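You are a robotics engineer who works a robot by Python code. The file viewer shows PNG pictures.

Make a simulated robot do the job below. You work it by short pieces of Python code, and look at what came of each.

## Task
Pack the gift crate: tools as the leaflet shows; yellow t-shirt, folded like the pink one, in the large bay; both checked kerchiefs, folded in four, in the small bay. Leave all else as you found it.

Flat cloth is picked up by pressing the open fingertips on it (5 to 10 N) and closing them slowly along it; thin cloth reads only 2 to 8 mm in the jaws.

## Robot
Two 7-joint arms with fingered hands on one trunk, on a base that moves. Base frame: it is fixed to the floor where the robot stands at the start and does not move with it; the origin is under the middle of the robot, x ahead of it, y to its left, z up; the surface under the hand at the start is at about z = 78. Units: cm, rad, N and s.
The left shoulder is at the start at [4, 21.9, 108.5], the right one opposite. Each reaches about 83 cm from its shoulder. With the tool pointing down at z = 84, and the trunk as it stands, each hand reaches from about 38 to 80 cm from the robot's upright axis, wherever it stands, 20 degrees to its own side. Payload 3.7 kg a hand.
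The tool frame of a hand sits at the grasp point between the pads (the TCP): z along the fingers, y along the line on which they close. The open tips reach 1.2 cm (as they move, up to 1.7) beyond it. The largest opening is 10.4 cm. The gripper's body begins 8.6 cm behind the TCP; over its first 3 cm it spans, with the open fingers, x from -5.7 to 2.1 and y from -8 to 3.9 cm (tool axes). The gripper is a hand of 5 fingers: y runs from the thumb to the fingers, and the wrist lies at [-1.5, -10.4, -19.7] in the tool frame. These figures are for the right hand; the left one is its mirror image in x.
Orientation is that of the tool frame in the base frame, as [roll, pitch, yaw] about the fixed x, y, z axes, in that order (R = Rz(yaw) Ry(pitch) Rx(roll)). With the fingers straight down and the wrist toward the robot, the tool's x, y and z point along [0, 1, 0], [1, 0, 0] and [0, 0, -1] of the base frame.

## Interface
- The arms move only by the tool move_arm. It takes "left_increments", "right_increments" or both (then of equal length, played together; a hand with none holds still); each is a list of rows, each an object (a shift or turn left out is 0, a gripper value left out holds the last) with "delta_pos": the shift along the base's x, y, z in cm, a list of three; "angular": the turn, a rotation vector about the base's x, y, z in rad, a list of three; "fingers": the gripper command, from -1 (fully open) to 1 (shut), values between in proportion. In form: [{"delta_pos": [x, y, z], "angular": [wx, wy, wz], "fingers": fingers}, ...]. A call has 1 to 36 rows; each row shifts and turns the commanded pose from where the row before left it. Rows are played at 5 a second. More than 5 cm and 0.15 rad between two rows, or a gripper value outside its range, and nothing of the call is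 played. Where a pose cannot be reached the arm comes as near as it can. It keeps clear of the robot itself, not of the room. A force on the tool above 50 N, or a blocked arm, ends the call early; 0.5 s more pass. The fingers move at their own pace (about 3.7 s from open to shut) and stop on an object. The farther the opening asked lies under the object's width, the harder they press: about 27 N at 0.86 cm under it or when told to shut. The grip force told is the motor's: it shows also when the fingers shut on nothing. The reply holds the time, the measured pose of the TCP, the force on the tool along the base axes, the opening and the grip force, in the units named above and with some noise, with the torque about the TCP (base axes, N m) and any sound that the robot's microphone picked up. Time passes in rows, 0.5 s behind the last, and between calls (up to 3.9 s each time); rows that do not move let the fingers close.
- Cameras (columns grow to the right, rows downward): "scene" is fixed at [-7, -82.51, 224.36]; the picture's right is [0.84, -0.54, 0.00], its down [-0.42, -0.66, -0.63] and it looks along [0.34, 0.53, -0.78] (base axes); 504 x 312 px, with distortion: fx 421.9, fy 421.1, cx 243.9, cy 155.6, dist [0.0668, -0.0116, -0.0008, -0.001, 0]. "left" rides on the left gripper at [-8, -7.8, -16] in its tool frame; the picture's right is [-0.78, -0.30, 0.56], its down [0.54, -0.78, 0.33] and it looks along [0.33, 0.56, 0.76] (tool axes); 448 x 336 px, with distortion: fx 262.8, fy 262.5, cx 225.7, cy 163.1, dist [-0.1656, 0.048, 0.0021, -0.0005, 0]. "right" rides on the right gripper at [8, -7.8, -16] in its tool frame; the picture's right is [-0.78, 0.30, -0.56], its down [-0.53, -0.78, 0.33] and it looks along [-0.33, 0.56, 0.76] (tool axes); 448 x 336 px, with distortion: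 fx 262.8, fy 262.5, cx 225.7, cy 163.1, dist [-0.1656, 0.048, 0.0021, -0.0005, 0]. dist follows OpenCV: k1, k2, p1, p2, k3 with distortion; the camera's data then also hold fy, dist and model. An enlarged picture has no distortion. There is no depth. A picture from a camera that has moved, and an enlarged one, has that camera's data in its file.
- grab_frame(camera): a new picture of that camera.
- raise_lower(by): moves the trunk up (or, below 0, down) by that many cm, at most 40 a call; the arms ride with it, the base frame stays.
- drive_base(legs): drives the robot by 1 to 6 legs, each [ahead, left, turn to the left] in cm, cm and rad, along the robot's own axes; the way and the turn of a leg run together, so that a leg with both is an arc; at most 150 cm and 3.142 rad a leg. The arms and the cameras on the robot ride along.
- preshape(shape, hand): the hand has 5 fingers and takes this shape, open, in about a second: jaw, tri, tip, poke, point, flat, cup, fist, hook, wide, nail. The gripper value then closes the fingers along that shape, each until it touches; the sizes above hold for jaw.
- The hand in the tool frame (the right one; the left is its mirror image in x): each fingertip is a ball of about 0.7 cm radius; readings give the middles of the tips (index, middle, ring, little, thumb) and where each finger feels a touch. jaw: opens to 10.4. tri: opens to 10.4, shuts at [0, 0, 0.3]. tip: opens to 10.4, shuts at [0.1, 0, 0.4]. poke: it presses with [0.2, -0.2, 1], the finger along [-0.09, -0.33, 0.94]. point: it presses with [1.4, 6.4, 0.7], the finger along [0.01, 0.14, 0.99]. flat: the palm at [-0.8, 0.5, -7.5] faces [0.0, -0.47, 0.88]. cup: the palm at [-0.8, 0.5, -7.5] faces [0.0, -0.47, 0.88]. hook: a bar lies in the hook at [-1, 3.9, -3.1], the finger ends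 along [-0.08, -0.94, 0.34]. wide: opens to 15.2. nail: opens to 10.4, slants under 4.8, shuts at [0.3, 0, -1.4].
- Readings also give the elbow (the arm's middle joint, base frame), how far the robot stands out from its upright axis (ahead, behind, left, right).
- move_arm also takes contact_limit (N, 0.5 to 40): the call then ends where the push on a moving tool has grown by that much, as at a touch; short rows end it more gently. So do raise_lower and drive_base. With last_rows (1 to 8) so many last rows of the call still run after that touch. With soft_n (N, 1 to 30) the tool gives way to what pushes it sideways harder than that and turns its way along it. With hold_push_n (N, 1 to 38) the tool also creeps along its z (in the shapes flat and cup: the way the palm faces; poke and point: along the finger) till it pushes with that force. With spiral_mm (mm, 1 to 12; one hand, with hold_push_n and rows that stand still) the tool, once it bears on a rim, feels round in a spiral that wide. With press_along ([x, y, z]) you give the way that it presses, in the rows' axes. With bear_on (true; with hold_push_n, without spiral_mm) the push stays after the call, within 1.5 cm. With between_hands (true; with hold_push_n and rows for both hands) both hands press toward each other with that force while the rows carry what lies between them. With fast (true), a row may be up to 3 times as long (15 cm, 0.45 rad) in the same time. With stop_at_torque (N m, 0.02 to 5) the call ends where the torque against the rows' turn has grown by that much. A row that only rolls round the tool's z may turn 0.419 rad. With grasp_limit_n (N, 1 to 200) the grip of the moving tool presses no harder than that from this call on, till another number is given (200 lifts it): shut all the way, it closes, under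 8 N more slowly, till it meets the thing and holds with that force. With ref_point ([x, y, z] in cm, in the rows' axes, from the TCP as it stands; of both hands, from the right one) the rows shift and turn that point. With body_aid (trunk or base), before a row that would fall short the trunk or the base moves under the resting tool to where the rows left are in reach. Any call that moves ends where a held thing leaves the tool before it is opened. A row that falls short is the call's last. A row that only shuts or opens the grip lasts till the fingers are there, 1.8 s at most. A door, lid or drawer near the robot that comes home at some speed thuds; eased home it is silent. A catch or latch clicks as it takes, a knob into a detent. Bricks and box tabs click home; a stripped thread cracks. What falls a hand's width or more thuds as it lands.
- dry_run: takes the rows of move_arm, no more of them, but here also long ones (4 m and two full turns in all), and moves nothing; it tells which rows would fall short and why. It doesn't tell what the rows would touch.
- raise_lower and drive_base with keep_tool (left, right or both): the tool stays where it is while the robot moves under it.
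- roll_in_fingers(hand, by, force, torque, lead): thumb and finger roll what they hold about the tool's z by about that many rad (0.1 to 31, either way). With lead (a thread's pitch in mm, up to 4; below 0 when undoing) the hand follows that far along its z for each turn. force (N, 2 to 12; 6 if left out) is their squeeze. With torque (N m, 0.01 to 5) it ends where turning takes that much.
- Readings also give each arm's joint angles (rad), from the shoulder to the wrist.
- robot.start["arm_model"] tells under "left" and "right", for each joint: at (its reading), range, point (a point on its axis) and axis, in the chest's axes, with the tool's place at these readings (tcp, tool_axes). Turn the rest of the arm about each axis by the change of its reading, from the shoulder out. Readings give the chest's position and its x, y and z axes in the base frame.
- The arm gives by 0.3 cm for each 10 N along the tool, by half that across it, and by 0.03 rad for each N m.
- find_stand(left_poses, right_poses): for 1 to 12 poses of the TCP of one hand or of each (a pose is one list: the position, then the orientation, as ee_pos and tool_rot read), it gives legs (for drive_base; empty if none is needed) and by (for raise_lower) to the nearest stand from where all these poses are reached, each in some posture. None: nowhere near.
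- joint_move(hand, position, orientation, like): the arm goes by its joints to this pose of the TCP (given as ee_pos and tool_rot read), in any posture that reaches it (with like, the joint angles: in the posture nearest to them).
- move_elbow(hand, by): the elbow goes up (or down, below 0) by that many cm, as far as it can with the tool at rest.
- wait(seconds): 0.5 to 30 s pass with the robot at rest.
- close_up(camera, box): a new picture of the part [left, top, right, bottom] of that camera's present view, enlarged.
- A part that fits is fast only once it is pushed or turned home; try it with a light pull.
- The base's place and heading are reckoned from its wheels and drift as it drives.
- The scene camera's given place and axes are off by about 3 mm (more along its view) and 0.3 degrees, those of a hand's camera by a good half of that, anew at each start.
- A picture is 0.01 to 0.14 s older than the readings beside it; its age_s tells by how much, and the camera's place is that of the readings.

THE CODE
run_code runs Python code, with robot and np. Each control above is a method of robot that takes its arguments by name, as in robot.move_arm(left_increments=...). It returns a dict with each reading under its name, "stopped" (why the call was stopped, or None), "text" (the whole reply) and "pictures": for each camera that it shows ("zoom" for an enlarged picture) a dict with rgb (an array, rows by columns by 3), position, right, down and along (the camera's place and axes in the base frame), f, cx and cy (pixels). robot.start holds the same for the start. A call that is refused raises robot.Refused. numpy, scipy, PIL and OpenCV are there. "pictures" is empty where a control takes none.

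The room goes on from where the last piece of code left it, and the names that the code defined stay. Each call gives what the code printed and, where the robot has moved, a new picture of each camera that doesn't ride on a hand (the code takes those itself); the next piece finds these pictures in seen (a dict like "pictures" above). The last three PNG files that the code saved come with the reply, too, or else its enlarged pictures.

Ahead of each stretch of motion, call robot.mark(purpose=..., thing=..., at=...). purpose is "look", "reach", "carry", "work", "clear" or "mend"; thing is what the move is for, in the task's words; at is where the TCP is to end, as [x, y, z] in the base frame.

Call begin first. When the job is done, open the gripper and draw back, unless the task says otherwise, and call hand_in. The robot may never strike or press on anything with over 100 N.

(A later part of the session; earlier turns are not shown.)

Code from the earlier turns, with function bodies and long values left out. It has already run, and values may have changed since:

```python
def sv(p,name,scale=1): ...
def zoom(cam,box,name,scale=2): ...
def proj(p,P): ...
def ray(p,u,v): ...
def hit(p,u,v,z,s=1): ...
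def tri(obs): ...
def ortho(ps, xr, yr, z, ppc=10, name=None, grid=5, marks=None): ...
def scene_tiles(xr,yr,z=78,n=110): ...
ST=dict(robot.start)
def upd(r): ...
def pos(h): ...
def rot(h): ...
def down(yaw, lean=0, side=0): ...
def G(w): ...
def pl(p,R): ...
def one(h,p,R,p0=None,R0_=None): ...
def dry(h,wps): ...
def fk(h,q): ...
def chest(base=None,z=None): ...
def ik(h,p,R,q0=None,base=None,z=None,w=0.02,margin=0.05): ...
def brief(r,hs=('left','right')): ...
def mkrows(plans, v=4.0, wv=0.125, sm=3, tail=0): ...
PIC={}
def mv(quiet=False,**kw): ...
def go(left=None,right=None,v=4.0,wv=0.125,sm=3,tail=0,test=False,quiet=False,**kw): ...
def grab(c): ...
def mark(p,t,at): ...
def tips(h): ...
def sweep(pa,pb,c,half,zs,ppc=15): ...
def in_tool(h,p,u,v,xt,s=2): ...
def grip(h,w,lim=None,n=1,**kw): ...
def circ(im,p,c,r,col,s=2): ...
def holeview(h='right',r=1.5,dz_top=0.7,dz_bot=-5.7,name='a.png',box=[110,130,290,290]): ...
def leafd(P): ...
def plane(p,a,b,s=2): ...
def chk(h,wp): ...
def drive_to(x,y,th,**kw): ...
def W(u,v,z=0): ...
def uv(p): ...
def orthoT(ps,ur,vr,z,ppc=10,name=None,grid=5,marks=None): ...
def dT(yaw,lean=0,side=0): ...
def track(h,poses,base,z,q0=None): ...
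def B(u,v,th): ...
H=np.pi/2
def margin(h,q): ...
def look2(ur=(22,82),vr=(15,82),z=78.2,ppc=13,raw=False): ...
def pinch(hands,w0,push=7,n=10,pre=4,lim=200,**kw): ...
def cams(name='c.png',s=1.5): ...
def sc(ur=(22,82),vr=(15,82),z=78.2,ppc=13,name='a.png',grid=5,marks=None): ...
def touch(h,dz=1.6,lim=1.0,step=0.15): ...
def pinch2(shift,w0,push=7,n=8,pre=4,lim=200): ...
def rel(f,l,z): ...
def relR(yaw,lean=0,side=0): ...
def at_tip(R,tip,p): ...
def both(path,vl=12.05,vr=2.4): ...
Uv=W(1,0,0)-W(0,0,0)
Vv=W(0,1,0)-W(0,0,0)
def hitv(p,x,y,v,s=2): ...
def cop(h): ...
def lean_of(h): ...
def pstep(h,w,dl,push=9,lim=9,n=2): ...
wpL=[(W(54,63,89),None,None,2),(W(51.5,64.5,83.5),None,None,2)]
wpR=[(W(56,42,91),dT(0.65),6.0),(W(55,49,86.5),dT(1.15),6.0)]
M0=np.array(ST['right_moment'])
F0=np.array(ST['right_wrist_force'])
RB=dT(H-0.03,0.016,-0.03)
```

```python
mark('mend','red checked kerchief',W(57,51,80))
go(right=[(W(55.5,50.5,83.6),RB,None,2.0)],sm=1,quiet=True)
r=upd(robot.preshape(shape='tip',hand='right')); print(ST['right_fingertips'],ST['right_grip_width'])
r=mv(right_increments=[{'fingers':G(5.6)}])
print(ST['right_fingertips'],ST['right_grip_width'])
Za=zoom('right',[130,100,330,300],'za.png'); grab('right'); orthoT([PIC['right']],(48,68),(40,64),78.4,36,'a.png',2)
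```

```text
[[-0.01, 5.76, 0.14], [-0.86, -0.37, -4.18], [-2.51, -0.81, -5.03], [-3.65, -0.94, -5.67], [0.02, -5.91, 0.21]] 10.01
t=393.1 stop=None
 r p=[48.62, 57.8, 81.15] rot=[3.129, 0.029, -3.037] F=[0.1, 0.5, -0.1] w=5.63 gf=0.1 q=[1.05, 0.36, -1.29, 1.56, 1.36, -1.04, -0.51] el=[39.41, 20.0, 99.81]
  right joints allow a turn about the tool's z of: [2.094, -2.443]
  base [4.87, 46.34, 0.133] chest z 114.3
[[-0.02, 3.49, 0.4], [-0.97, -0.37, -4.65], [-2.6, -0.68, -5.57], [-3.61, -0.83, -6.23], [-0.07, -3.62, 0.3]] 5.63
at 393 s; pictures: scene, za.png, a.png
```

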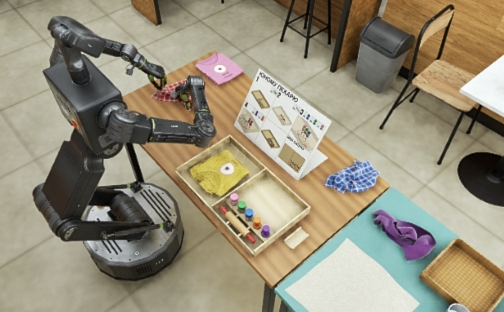

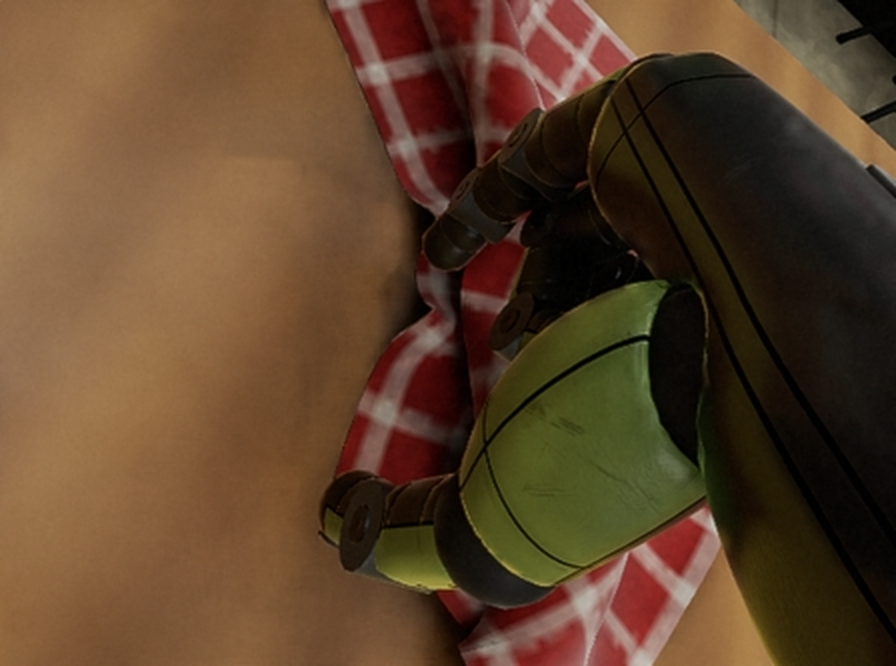

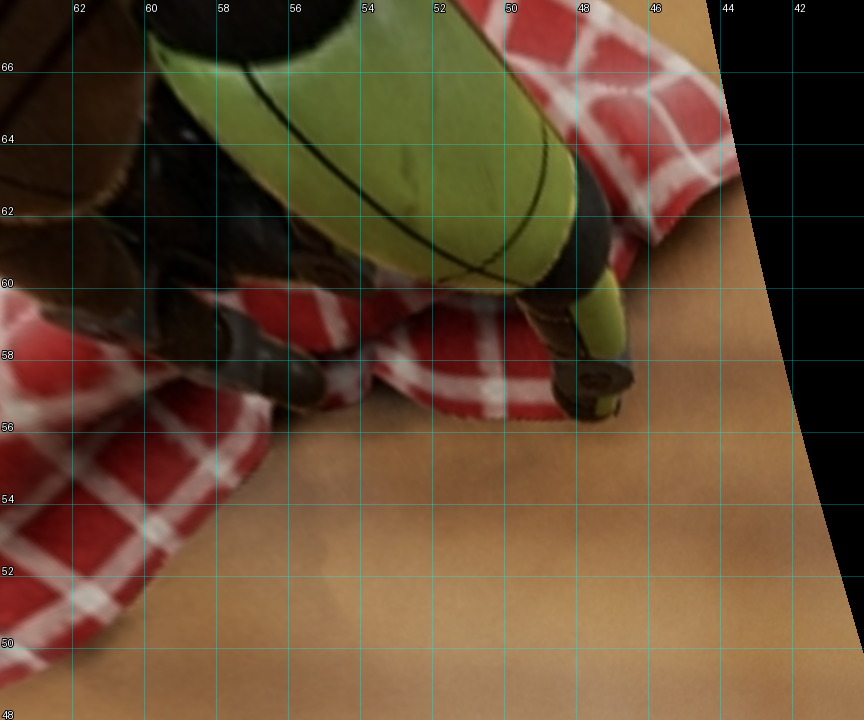

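```python
Zb=zoom('left',[235,20,335,120],'zb.png'); orthoT([Zb],(48,68),(40,64),78.4,36,'a.png',2); print([uv(t) for t in tips('right')])
```

```text
[array([56.09, 54.22, 80.79]), array([56.78, 50.28, 85.82]), array([58.37, 49.91, 86.78]), array([59.36, 49.72, 87.47]), array([55.93, 47.11, 80.81])]
at 393 s; pictures: zb.png, a.png
```

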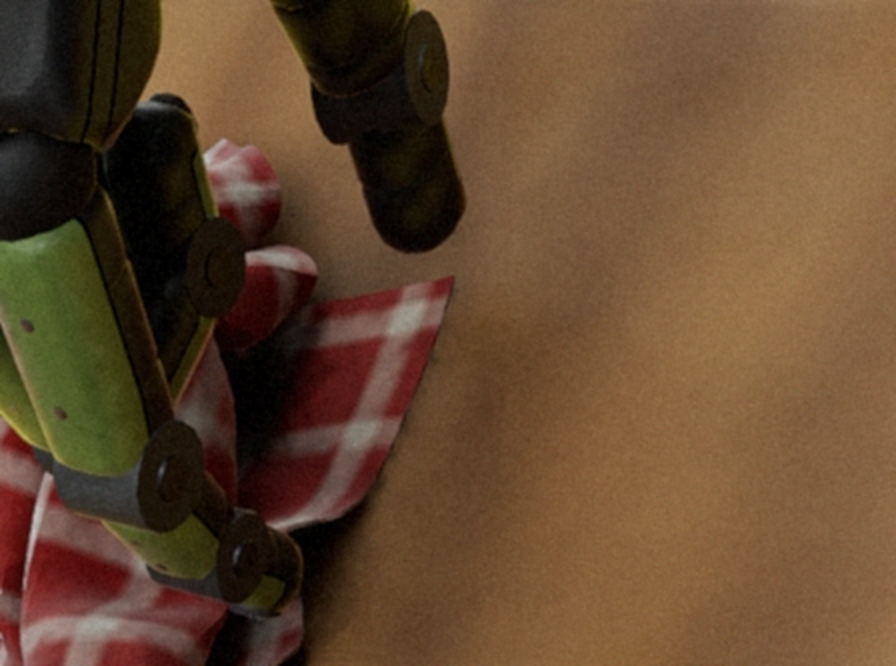

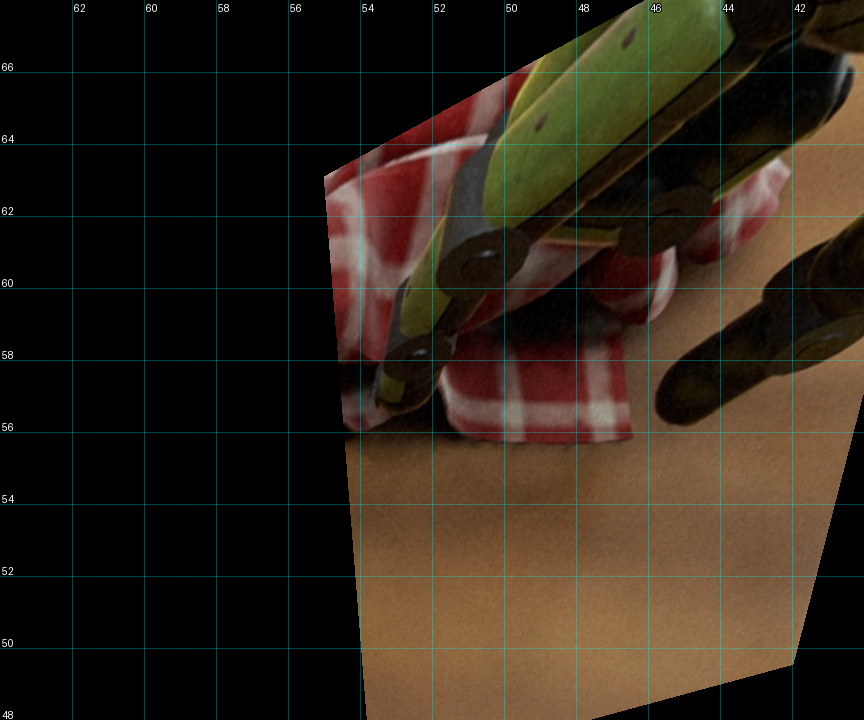

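```python
RB=dT(H,0.016,-0.15)
go(right=[(W(56.6,51.0,80.7),RB,5.1,1.0),(W(57.15,51.0,79.9),RB,5.1,0.8)],sm=1,quiet=True)
r=mv(right_increments=[{'delta_pos':[0,0,0]}]*4,hold_push_n=9)
print(lean_of('right'),cop('right'),ST['right_moment'],[uv(t) for t in tips('right')])
Za=zoom('right',[150,120,330,300],'za.png');Zb=zoom('left',[235,20,335,120],'zb.png')
```

```text
t=395.3 stop=None
 r p=[49.79, 58.34, 79.8] rot=[3.128, 0.152, -3.008] F=[-1.3, -0.7, 9.0] w=5.08 gf=0.0 q=[1.03, 0.36, -1.31, 1.56, 1.26, -0.96, -0.56] el=[39.1, 20.01, 99.19]
  right_touch: [[0.36, 3.47, 1.23], -, -, -, [0.38, -3.79, 1.21]] | right joints allow a turn about the tool's z of: [2.269, -2.443]
  base [4.87, 46.34, 0.133] chest z 114.2
0.013435923856839109 [ 0.9 -2.9 -0.2] [-0.27, 0.05, -0.01] [array([57.21, 54.37, 79.46]), array([57.44, 50.67, 84.54]), array([58.79, 50.32, 85.69]), array([59.81, 50.19, 86.49]), array([57.26, 47.71, 79.44])]
at 395 s; pictures: scene, za.png, zb.png
```

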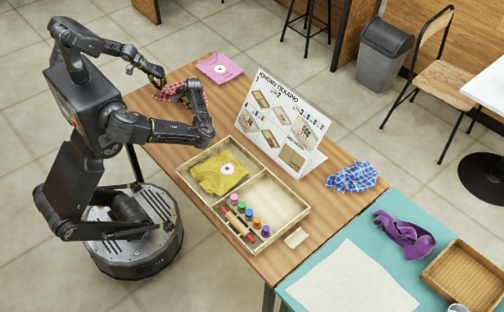

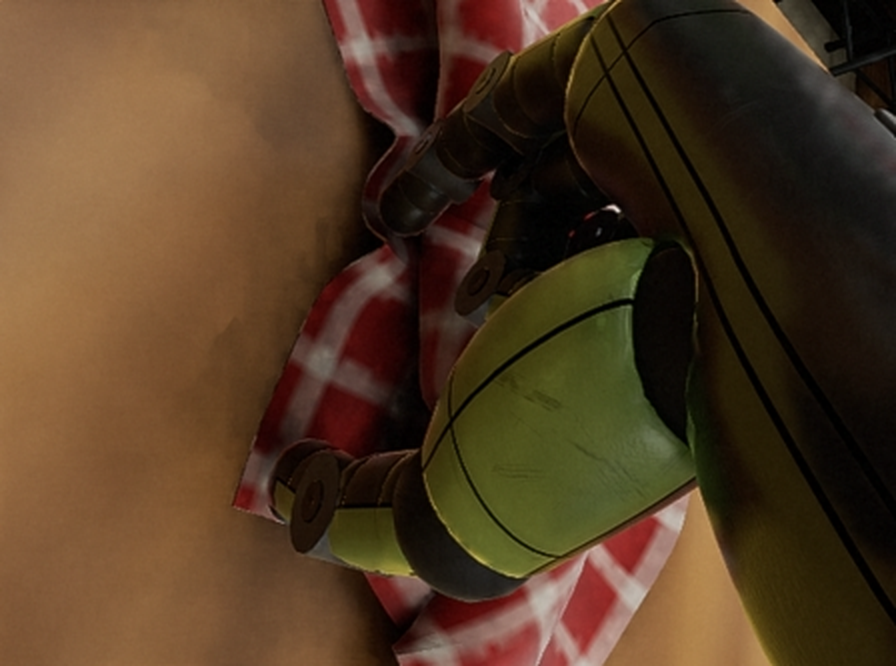

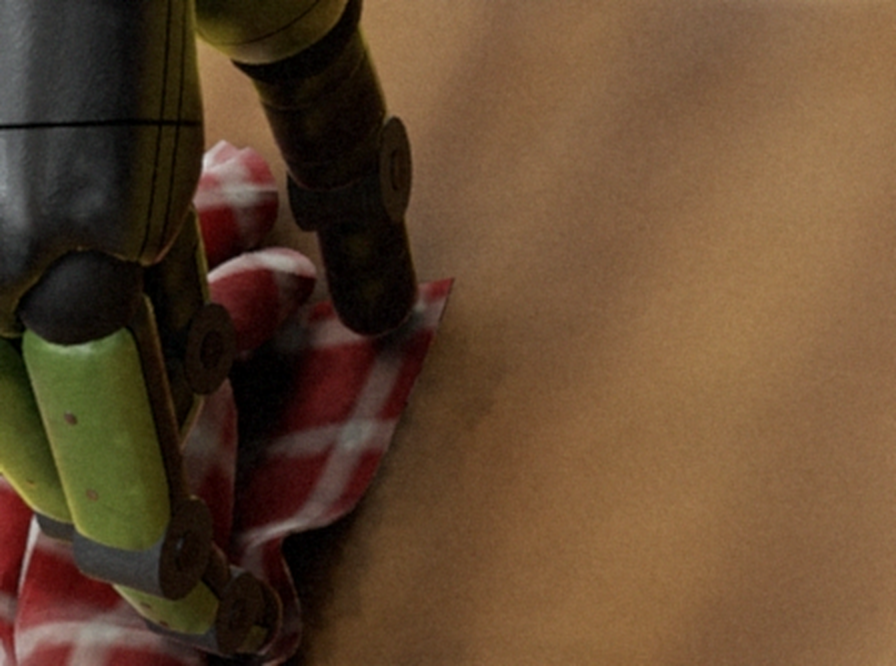

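```python
def close2(hs,w0,dl,shift=None,push=9,lim=10,n=11,pre=0):
    kw={}
    for h in hs:
        ax=rot(h).apply([1,0,0]); s=np.zeros(3) if shift is None else np.asarray(shift[h],float); d=dl[h] if isinstance(dl,dict) else dl
        kw[h+'_increments']=[{'delta_pos':[0,0,0]}]*pre+[{'delta_pos':[float(x) for x in s/n],'angular':[float(x) for x in -ax*d/n],'fingers':G(w0*(1-(i+1)/n))} for i in range(n)]+[{'delta_pos':[0,0,0],'fingers':1}]*2
    r=mv(**kw,hold_push_n=push,grasp_limit_n=lim)
    for h in hs: print(h,uv(pos(h)),'lean %.3f'%lean_of(h),'cop',cop(h),ST[h+'_fingertips'])
    return r
mark('reach','red checked kerchief',W(57.2,52.5,79.7))
r=close2(['right'],5.1,0.02,{'right':1.5*Vv})
Za=zoom('right',[150,120,330,300],'za.png');Zb=zoom('left',[225,20,335,130],'zb.png')
```

```text
t=398.3 stop=None
 r p=[49.73, 59.73, 79.7] rot=[3.112, 0.155, -3.012] F=[1.3, -3.0, 9.6] w=0.94 gf=9.8 q=[1.03, 0.32, -1.31, 1.53, 1.25, -0.95, -0.55] el=[39.12, 21.1, 98.91]
  right_touch: [-, -, -, -, [0.31, -1.14, 1.06]] | right joints allow a turn about the tool's z of: [2.269, -2.443]
  base [4.87, 46.34, 0.133] chest z 114.2
right [57.32 52.49 79.7 ] lean 0.029 cop [ 0.5 -1.5 -0.1] [[0.23, 0.62, 0.16], [-0.88, -0.2, -5.92], [-2.53, -0.37, -6.59], [-3.72, -0.58, -6.97], [0.01, -0.82, 0.09]]
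at 398 s; pictures: scene, za.png, zb.png
```

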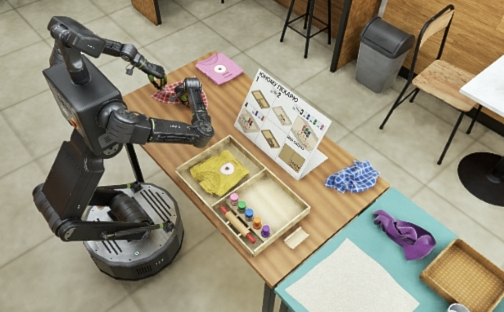

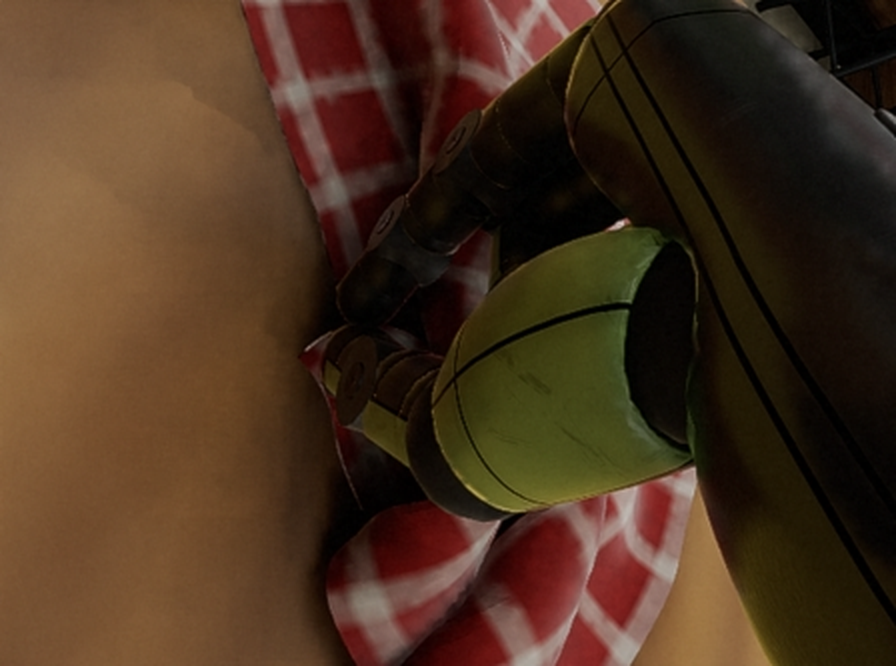

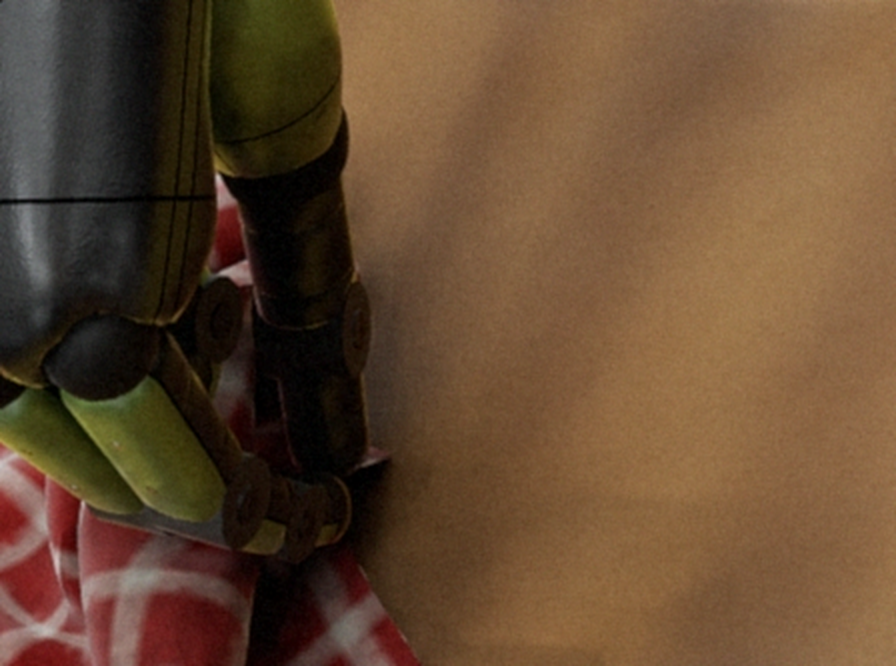

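```python
go(right=[(pos('right')+[0,0,4.5]-1.5*Uv,None,None,1.2)],sm=2)
Za=zoom('right',[130,100,350,320],'za.png');Zb=zoom('left',[215,0,345,130],'zb.png')
```

```text
t=399.7 stop=None
 r p=[48.2, 59.57, 83.7] rot=[3.11, 0.15, -3.012] F=[0.5, 0.2, -0.2] w=0.66 gf=4.7 q=[1.07, 0.35, -1.28, 1.66, 1.24, -1.02, -0.44] el=[39.72, 20.29, 100.28]
  right joints allow a turn about the tool's z of: [2.094, -2.618]
  base [4.87, 46.34, 0.133] chest z 114.3
at 400 s; pictures: scene, za.png, zb.png
```

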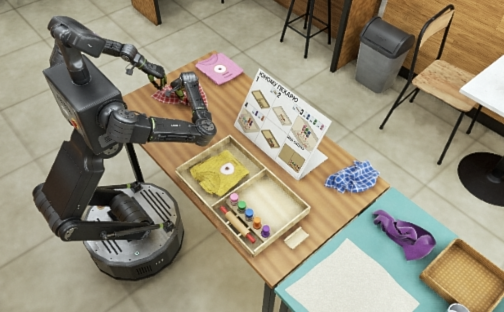

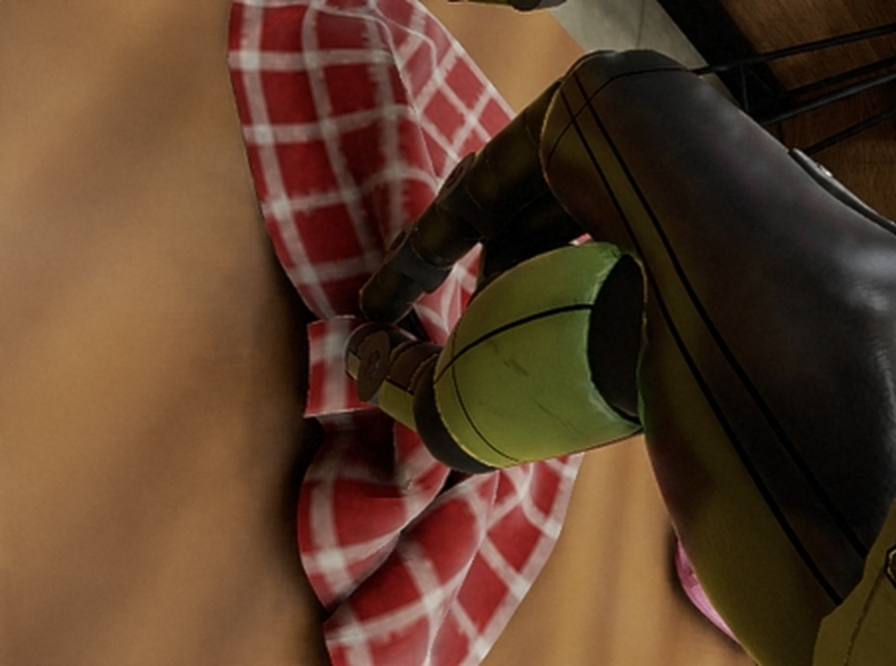

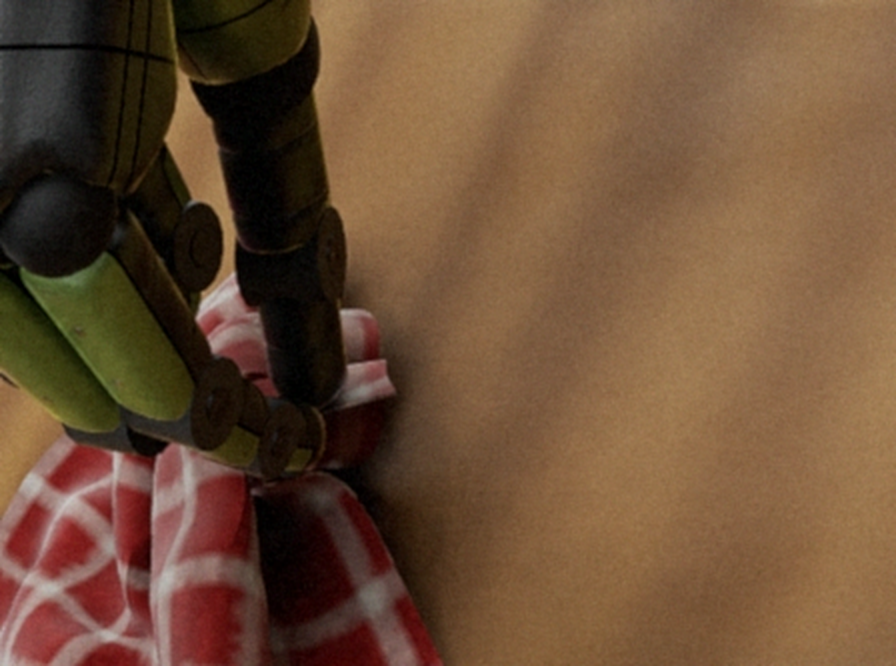

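```python
X,res=tri([(Za,305,417,2),(Zb,397,393,2)]); print(uv(X),res,uv(pos('right')),ST['right_fingertips'],uv(pos('left')))
cams()
```

```text
[55.71 50.04 80.83] [0.51 0.51] [55.78 52.54 83.7 ] [[0.14, 0.56, 0.29], [-0.81, -0.32, -5.77], [-2.51, -0.55, -6.42], [-3.6, -0.69, -6.94], [-0.09, -0.94, 0.19]] [51.49 64.52 83.51]
at 400 s; pictures: c.png
```

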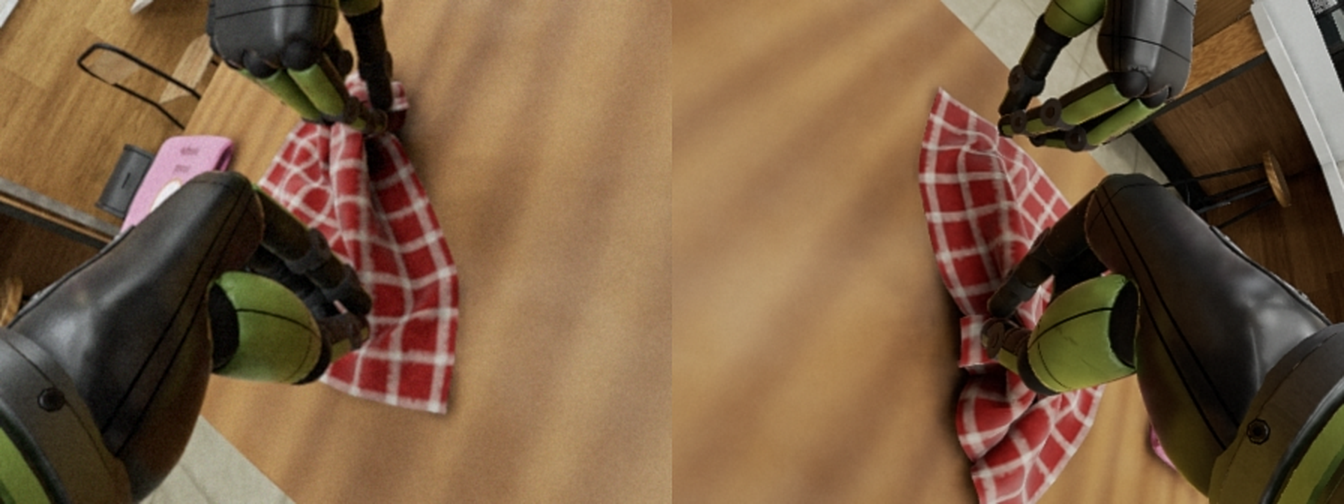

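```python
T=sc((42,78),(36,74),78.4,24)
orthoT([PIC['right']],(42,78),(36,74),78.4,24,'b.png',5)
orthoT([PIC['left']],(42,78),(36,74),78.4,24,'c.png',5)
```

```text
at 400 s; pictures: a.png, b.png, c.png
```

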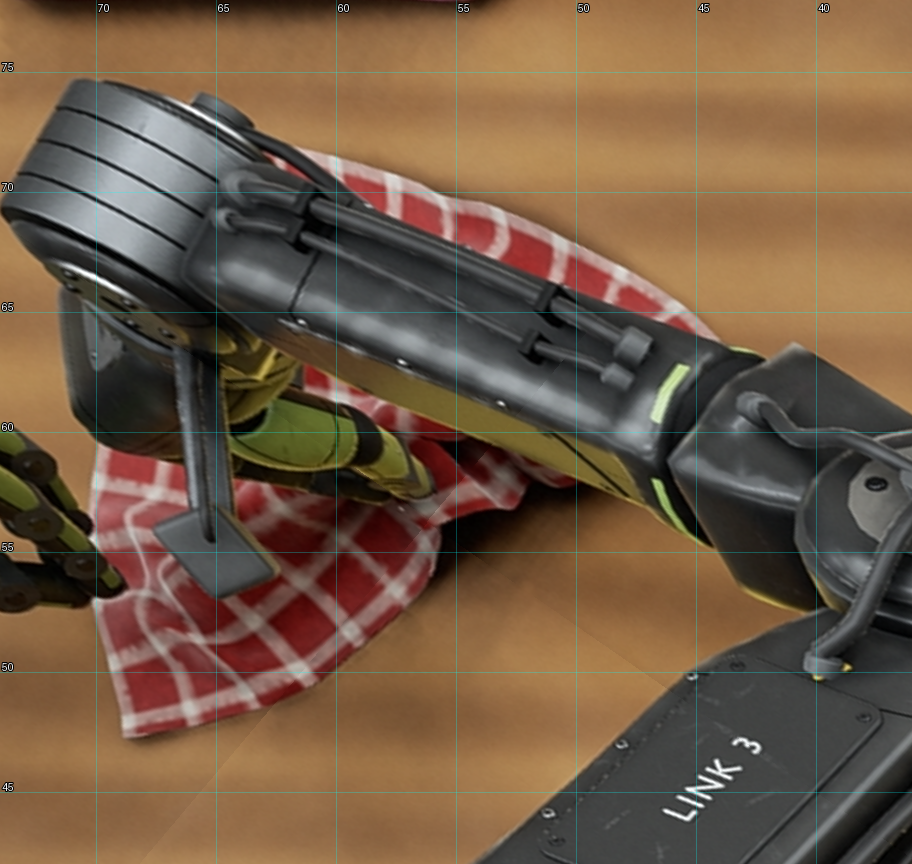

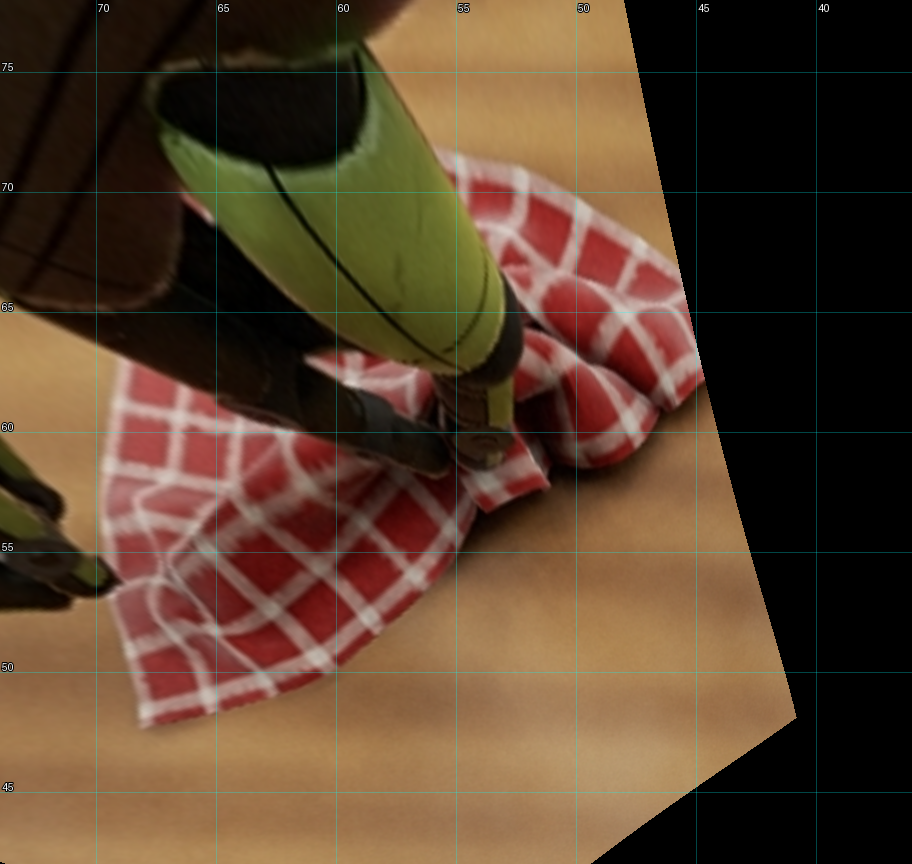

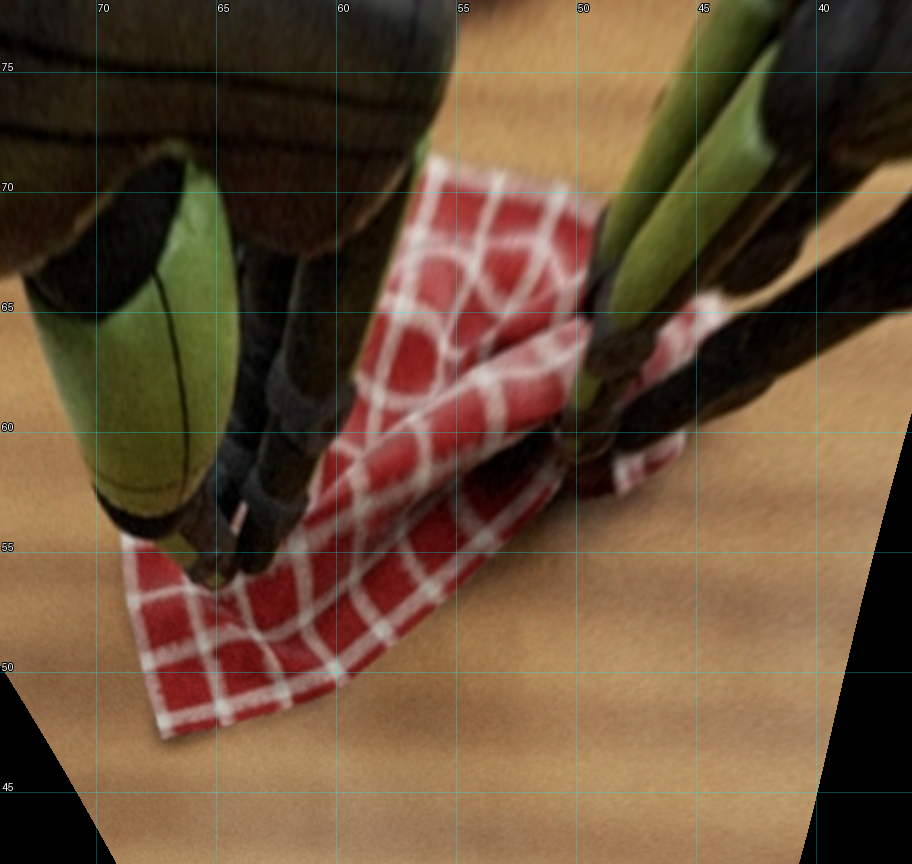

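```python
mark('mend','red checked kerchief',W(67,62,80))
RD=dT(0.75,0.012,0.0); RA=dT(-0.75,0.012,0.02)
wpR=[(W(60,53,87),dT(1.2),8),(W(66,59,87),RD,8)]; wpL=[(None,None,6.2),(W(50.5,65,83.5),RA,6.2)]
go(left=wpL,right=wpR,test=True)
go(left=wpL,right=wpR)
r=upd(robot.preshape(shape='jaw',hand='right'))
cams()
orthoT([PIC['right']],(54,80),(50,76),78.4,30,'a.png',2)
orthoT([PIC['left']],(42,68),(50,76),78.4,30,'b.png',2)
```

```text
9 rows: every row is in reach
left fingertips at the last pose, as now bent (base frame): [[41.4, 70.4, 83.1], [42.2, 71.9, 83.2], [43.1, 73.2, 83.6], [44.3, 74.3, 84.8], [40.9, 71.4, 83.2]]
right fingertips at the last pose, as now bent (base frame): [[57.7, 67.9, 86.7], [57.8, 66.6, 92.6], [58.9, 65.3, 93.4], [59.7, 64.5, 93.9], [56.9, 66.6, 86.8]]
t=402.1 stop=None
 l p=[41.31, 71.19, 83.52] rot=[3.126, -0.021, 0.952] F=[-0.5, -0.3, 0.1] w=6.05 gf=0.1 q=[0.89, 1.19, -1.22, 2.22, 0.98, -0.86, 0.33] el=[12.71, 99.11, 106.39]
 r p=[57.37, 67.39, 87.03] rot=[3.127, 0.0, 2.457] F=[0.0, 0.5, 0.2] w=8.22 gf=0.0 q=[1.18, 0.02, -1.24, 1.25, 0.84, -1.12, 0.41] el=[40.9, 30.9, 102.91]
  left joints allow a turn about the tool's z of: [2.793, -1.396] | right joints allow a turn about the tool's z of: [1.222, -1.047]
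  base [4.87, 46.34, 0.133] chest z 114.3
at 404 s; pictures: scene, c.png, a.png, b.png
```

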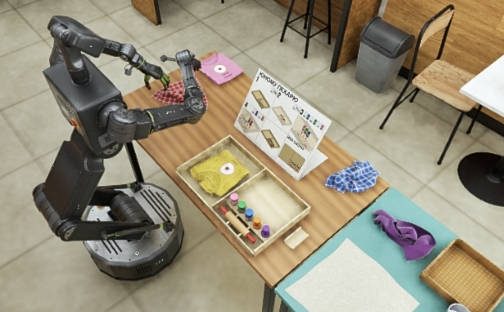

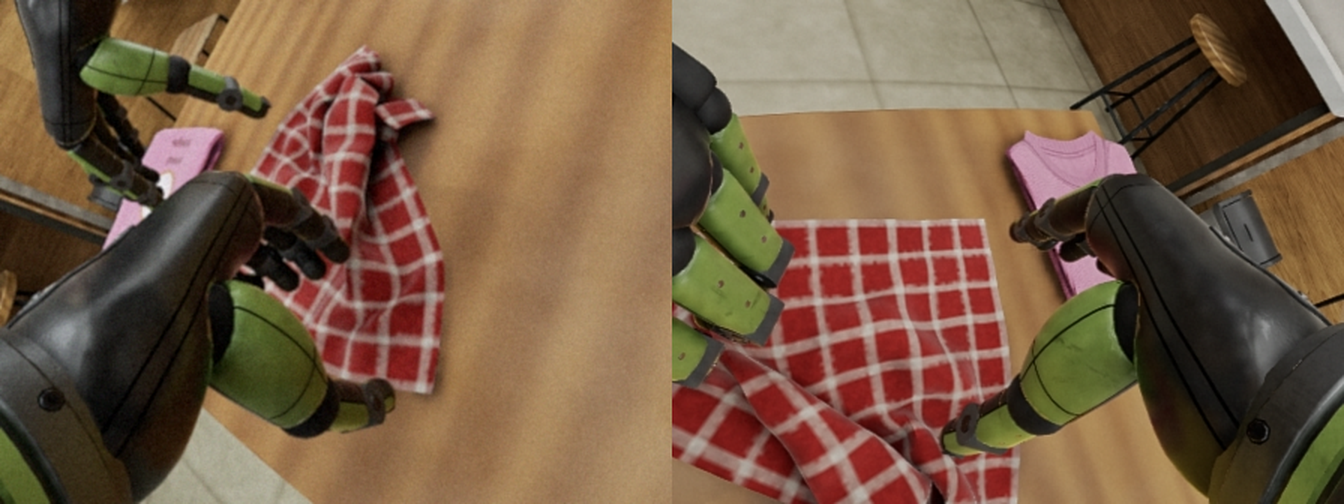

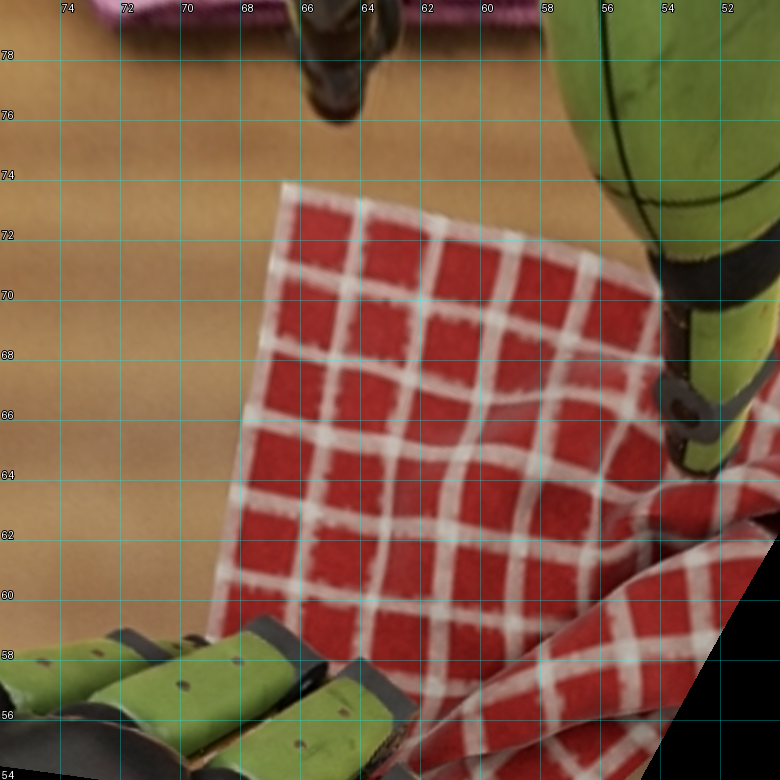

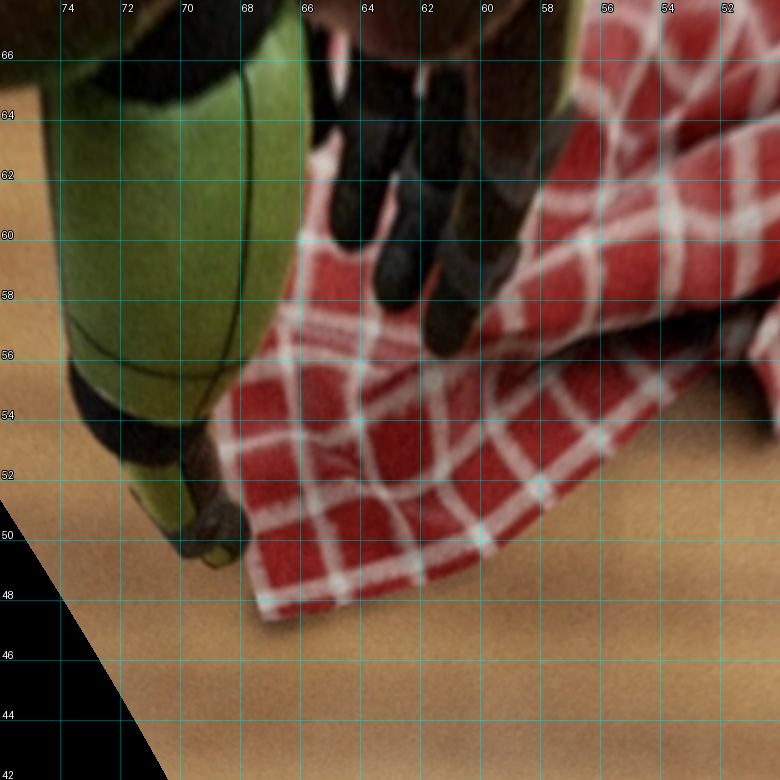

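```python
mark('reach','red checked kerchief',W(70.6,63,80))
drive_to(*B(10.8,45.7,0.32),keep_tool='both')
RA=dT(-1.42,0.012,0.02); RD=dT(1.45,0.012,-0.02)
wpL=[(W(51.0,64.0,82.3),RA,5.2)]; wpR=[(W(70.5,62.8,82.3),RD,5.2)]
go(left=wpL,right=wpR,test=True)
go(left=wpL,right=wpR,tail=2)
cams()
orthoT([PIC['right']],(60,80),(54,74),78.4,36,'a.png',2)
orthoT([PIC['left']],(42,62),(54,74),78.4,36,'b.png',2)
for h in('left','right'): print([uv(t) for t in tips(h)])
```

```text
t=408.5 stop=None
 l p=[41.34, 71.14, 83.53] rot=[3.133, -0.021, 0.958] F=[-0.7, -0.2, 0.3] w=6.05 gf=0.0 q=[1.03, 0.71, -1.27, 1.95, 1.08, -1.0, 0.11] el=[9.71, 95.6, 101.69]
 r p=[57.44, 67.3, 86.95] rot=[3.125, -0.002, 2.463] F=[0.2, 0.4, 0.2] w=9.59 gf=0.0 q=[1.11, 0.48, -1.17, 1.62, 0.79, -1.2, 0.62] el=[47.11, 29.19, 102.1]
  base [4.39, 47.26, 0.455] chest z 114.2
8 rows: every row is in reach
left fingertips at the last pose, as now bent (base frame): [[42.4, 66.5, 81.9], [44.0, 66.9, 82.0], [45.7, 67.3, 82.4], [47.1, 67.6, 83.6], [40.8, 74.0, 82.0]]
right fingertips at the last pose, as now bent (base frame): [[60.7, 77.5, 82.1], [62.4, 77.7, 82.0], [64.1, 77.8, 82.4], [65.5, 77.4, 84.4], [61.4, 65.9, 82.1]]
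t=411.4 stop=None
 l p=[41.9, 70.24, 82.26] rot=[3.129, -0.017, 0.281] F=[-0.5, -0.3, 0.1] w=5.18 gf=0.0 q=[1.08, 0.58, -1.27, 1.63, 1.64, -1.14, -0.87] el=[13.51, 93.69, 101.81]
 r p=[61.36, 71.74, 82.28] rot=[3.124, 0.019, -3.13] F=[0.2, 0.2, 0.3] w=5.21 gf=0.0 q=[1.15, 0.26, -1.12, 0.96, 1.41, -1.02, -0.63] el=[46.39, 36.22, 102.4]
  left joints allow a turn about the tool's z of: [2.443, -2.269] | right joints allow a turn about the tool's z of: [2.269, -0.349]
  base [4.39, 47.26, 0.455] chest z 114.2
[array([50.88, 60.68, 81.86]), array([52.56, 60.84, 81.9 ]), array([54.15, 61.03, 82.37]), array([55.77, 60.97, 83.66]), array([50.44, 67.29, 81.87])]
[array([70.34, 66.2 , 81.96]), array([71.97, 65.96, 82.01]), array([73.64, 65.87, 82.41]), array([75.11, 65.74, 83.59]), array([70.06, 59.46, 81.89])]
at 411 s; pictures: scene, c.png, a.png, b.png
```

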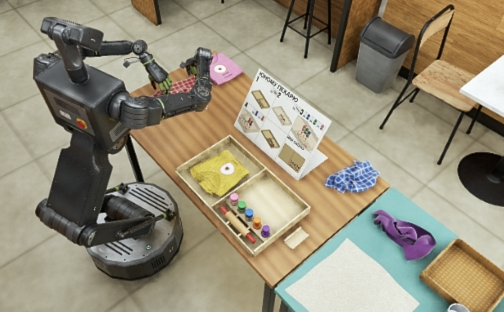

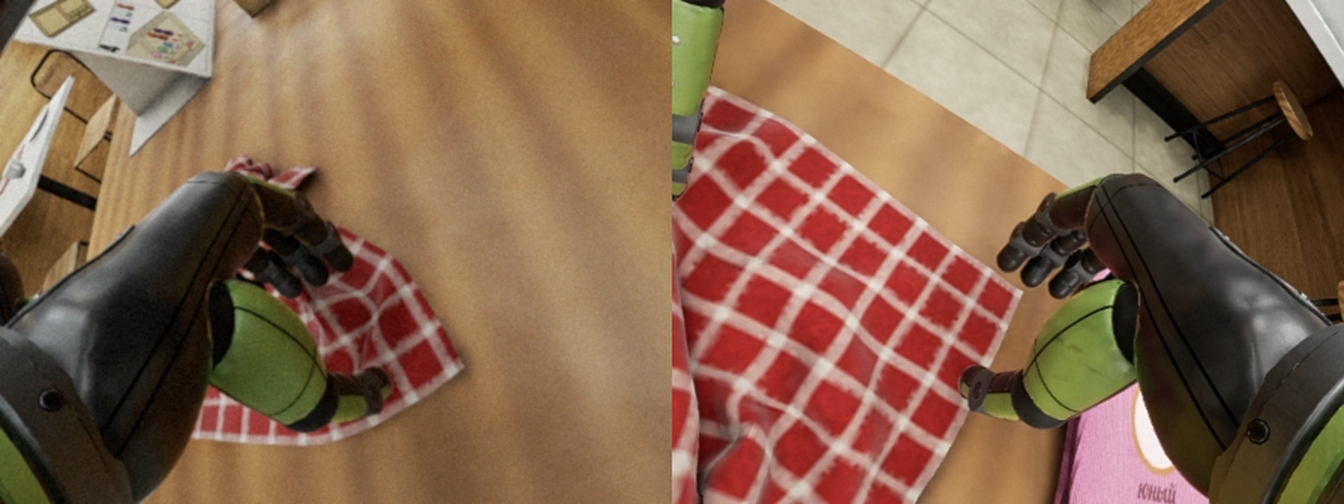

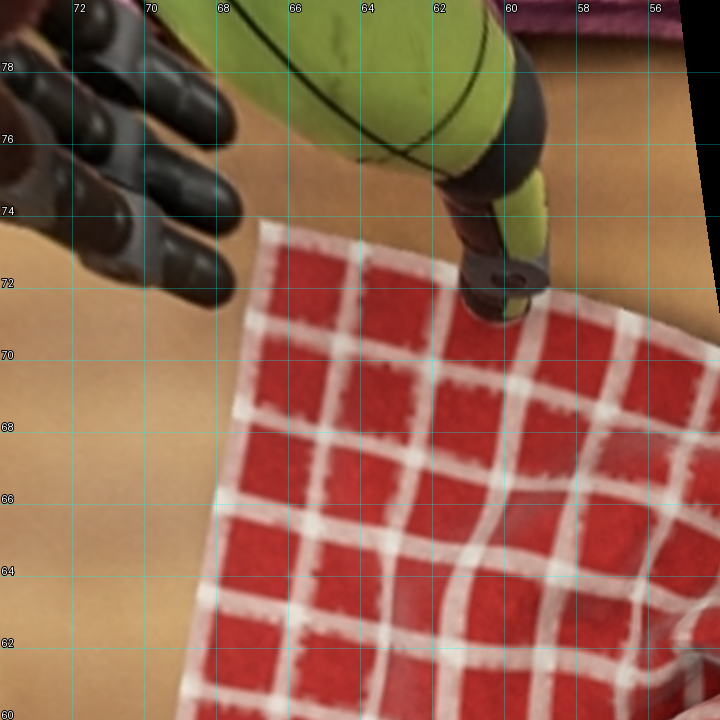

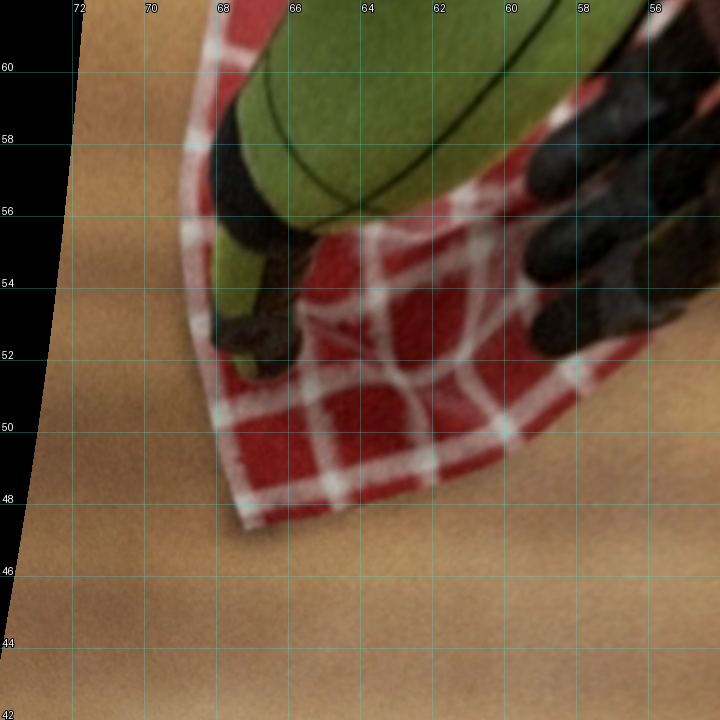

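```python
BL={}
def base0(hs):
    for h in hs: BL[h]=(np.array(ST[h+'_moment']),np.array(ST[h+'_wrist_force']))
def cop(h):
    m0,f0=BL.get(h,(0,0)); F=np.array(ST[h+'_wrist_force'])-f0; M=(np.array(ST[h+'_moment'])-m0)*100
    M=M-np.cross([0,0,-1.1],F)
    c=np.array([-M[1],M[0],0])/max(F[2],1); return rot(h).inv().apply(c).round(1)
base0(('left','right')); print(BL)
go(left=[(W(51.0,64.0,79.95),RA,5.2,1.2)],right=[(W(70.5,62.8,79.95),RD,5.2,1.2)],sm=1,quiet=True)
z_=[{'delta_pos':[0,0,0]}]*4
r=mv(left_increments=z_,right_increments=z_,hold_push_n=9)
for h in('left','right'): print(h,'%.3f'%lean_of(h),cop(h),tips(h)[:,2])
```

```text
{'left': (array([ 0.05, -0.07,  0.04]), array([-0.5, -0.3,  0.1])), 'right': (array([-0.06, -0.01,  0.04]), array([0.2, 0.2, 0.3]))}
t=413.6 stop=None
 l p=[42.0, 70.25, 79.5] rot=[3.133, -0.026, 0.292] F=[-2.3, 0.1, 11.1] w=5.18 gf=0.0 q=[1.03, 0.56, -1.28, 1.59, 1.6, -1.09, -0.91] el=[13.3, 93.1, 100.5]
 r p=[61.43, 71.82, 79.94] rot=[3.131, 0.028, -3.131] F=[0.2, 0.0, 10.4] w=5.28 gf=0.1 q=[1.12, 0.23, -1.12, 0.89, 1.4, -0.98, -0.69] el=[45.81, 37.11, 101.59]
  left_touch: [-, -, -, -, [-0.37, -3.89, 1.17]] | left joints allow a turn about the tool's z of: [2.443, -2.269] | right joints allow a turn about the tool's z of: [2.269, -0.349]
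  base [4.39, 47.26, 0.455] chest z 114.3
left 0.009 [-1.   1.5 -0. ] [79.08 79.14 79.62 80.92 79.2 ]
right 0.011 [ 0.3 -3.5 -0. ] [79.59 79.66 80.07 81.27 79.57]
at 414 s; pictures: scene
```

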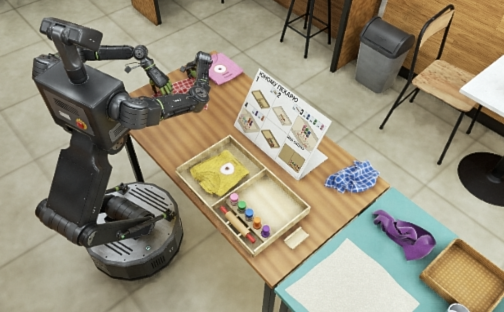

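```python
def level(d,push=9,n=3):
    kw={}
    for h,dl in d.items():
        ax=rot(h).apply([1,0,0]); kw[h+'_increments']=[{'delta_pos':[0,0,0],'angular':[float(x) for x in -ax*dl]}]+[{'delta_pos':[0,0,0]}]*(n-1)
    r=mv(quiet=True,**kw,hold_push_n=push)
    for h in d: print(h,'lean %.3f'%lean_of(h),cop(h),ST[h+'_wrist_force'],tips(h)[:,2],[l for l in r['text'].split('\n') if l.startswith(h+'_touch')])
level({'left':0.009,'right':-0.011})
```

```text
left lean 0.011 [-0.4 -3.4 -0. ] [-2.0, -0.7, 8.2] [79.22 79.19 79.66 80.96 79.19] ['left_touch: [-, -, -, -, [-0.4, -3.88, 1.2]]']
right lean 0.009 [-0.8  3.1  0. ] [-0.2, -0.4, 7.6] [79.55 79.62 80.03 81.22 79.54] []
at 415 s; pictures: scene
```

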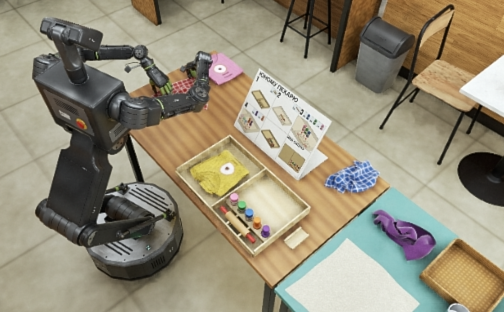

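```python
def close3(d0,w0,dl=0.016,shift=None,push=9,lim=12,n=12):
    kw={}
    for h,a in d0.items():
        ax=rot(h).apply([1,0,0]); s=np.zeros(3) if shift is None else np.asarray(shift[h],float)
        kw[h+'_increments']=[{'delta_pos':[float(x) for x in s/n],'angular':[float(x) for x in -ax*(dl/n+(a/2 if i<2 else 0))],'fingers':G(w0*(1-(i+1)/n))} for i in range(n)]+[{'delta_pos':[0,0,0],'fingers':1}]*2
    r=mv(**kw,hold_push_n=push,grasp_limit_n=lim)
    for h in d0: print(h,uv(pos(h)),'lean %.3f'%lean_of(h),'cop',cop(h),ST[h+'_fingertips'])
    return r
r=close3({'left':0.007,'right':0.017},5.2,shift={'left':0.4*Uv,'right':-0.4*Uv})
Za=zoom('left',[150,120,340,310],'za.png'); Zb=zoom('right',[110,120,300,310],'zb.png')
```

```text
t=417.9 stop=None
 l p=[42.32, 70.13, 79.34] rot=[3.091, -0.026, 0.291] F=[-1.6, -2.0, 9.0] w=1.19 gf=11.8 q=[1.01, 0.56, -1.26, 1.56, 1.64, -1.08, -0.96] el=[13.09, 93.0, 100.0]
 r p=[61.18, 71.94, 79.76] rot=[3.1, 0.023, -3.125] F=[1.2, 1.7, 10.7] w=1.29 gf=12.5 q=[1.1, 0.24, -1.1, 0.91, 1.41, -0.97, -0.7] el=[45.71, 36.6, 100.99]
  right_touch: [[0.85, 1.01, 1.05], -, -, -, -] | left joints allow a turn about the tool's z of: [2.443, -2.443] | right joints allow a turn about the tool's z of: [2.269, -0.349]
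  base [4.39, 47.26, 0.455] chest z 114.2
left [51.37 63.8  79.34] lean 0.051 cop [-0.5  1.   0. ] [[-0.6, 1.03, 0.24], [1.14, 1.16, 0.28], [2.79, 0.8, -0.07], [4.2, 1.06, -1.19], [-0.13, -0.38, 0.0]]
right [70.31 63.05 79.76] lean 0.042 cop [-0.   0.7  0. ] [[0.51, 0.92, 0.2], [-1.08, 1.09, 0.31], [-2.71, 0.89, -0.02], [-4.36, 1.02, -1.22], [0.11, -0.43, 0.02]]
at 418 s; pictures: scene, za.png, zb.png
```

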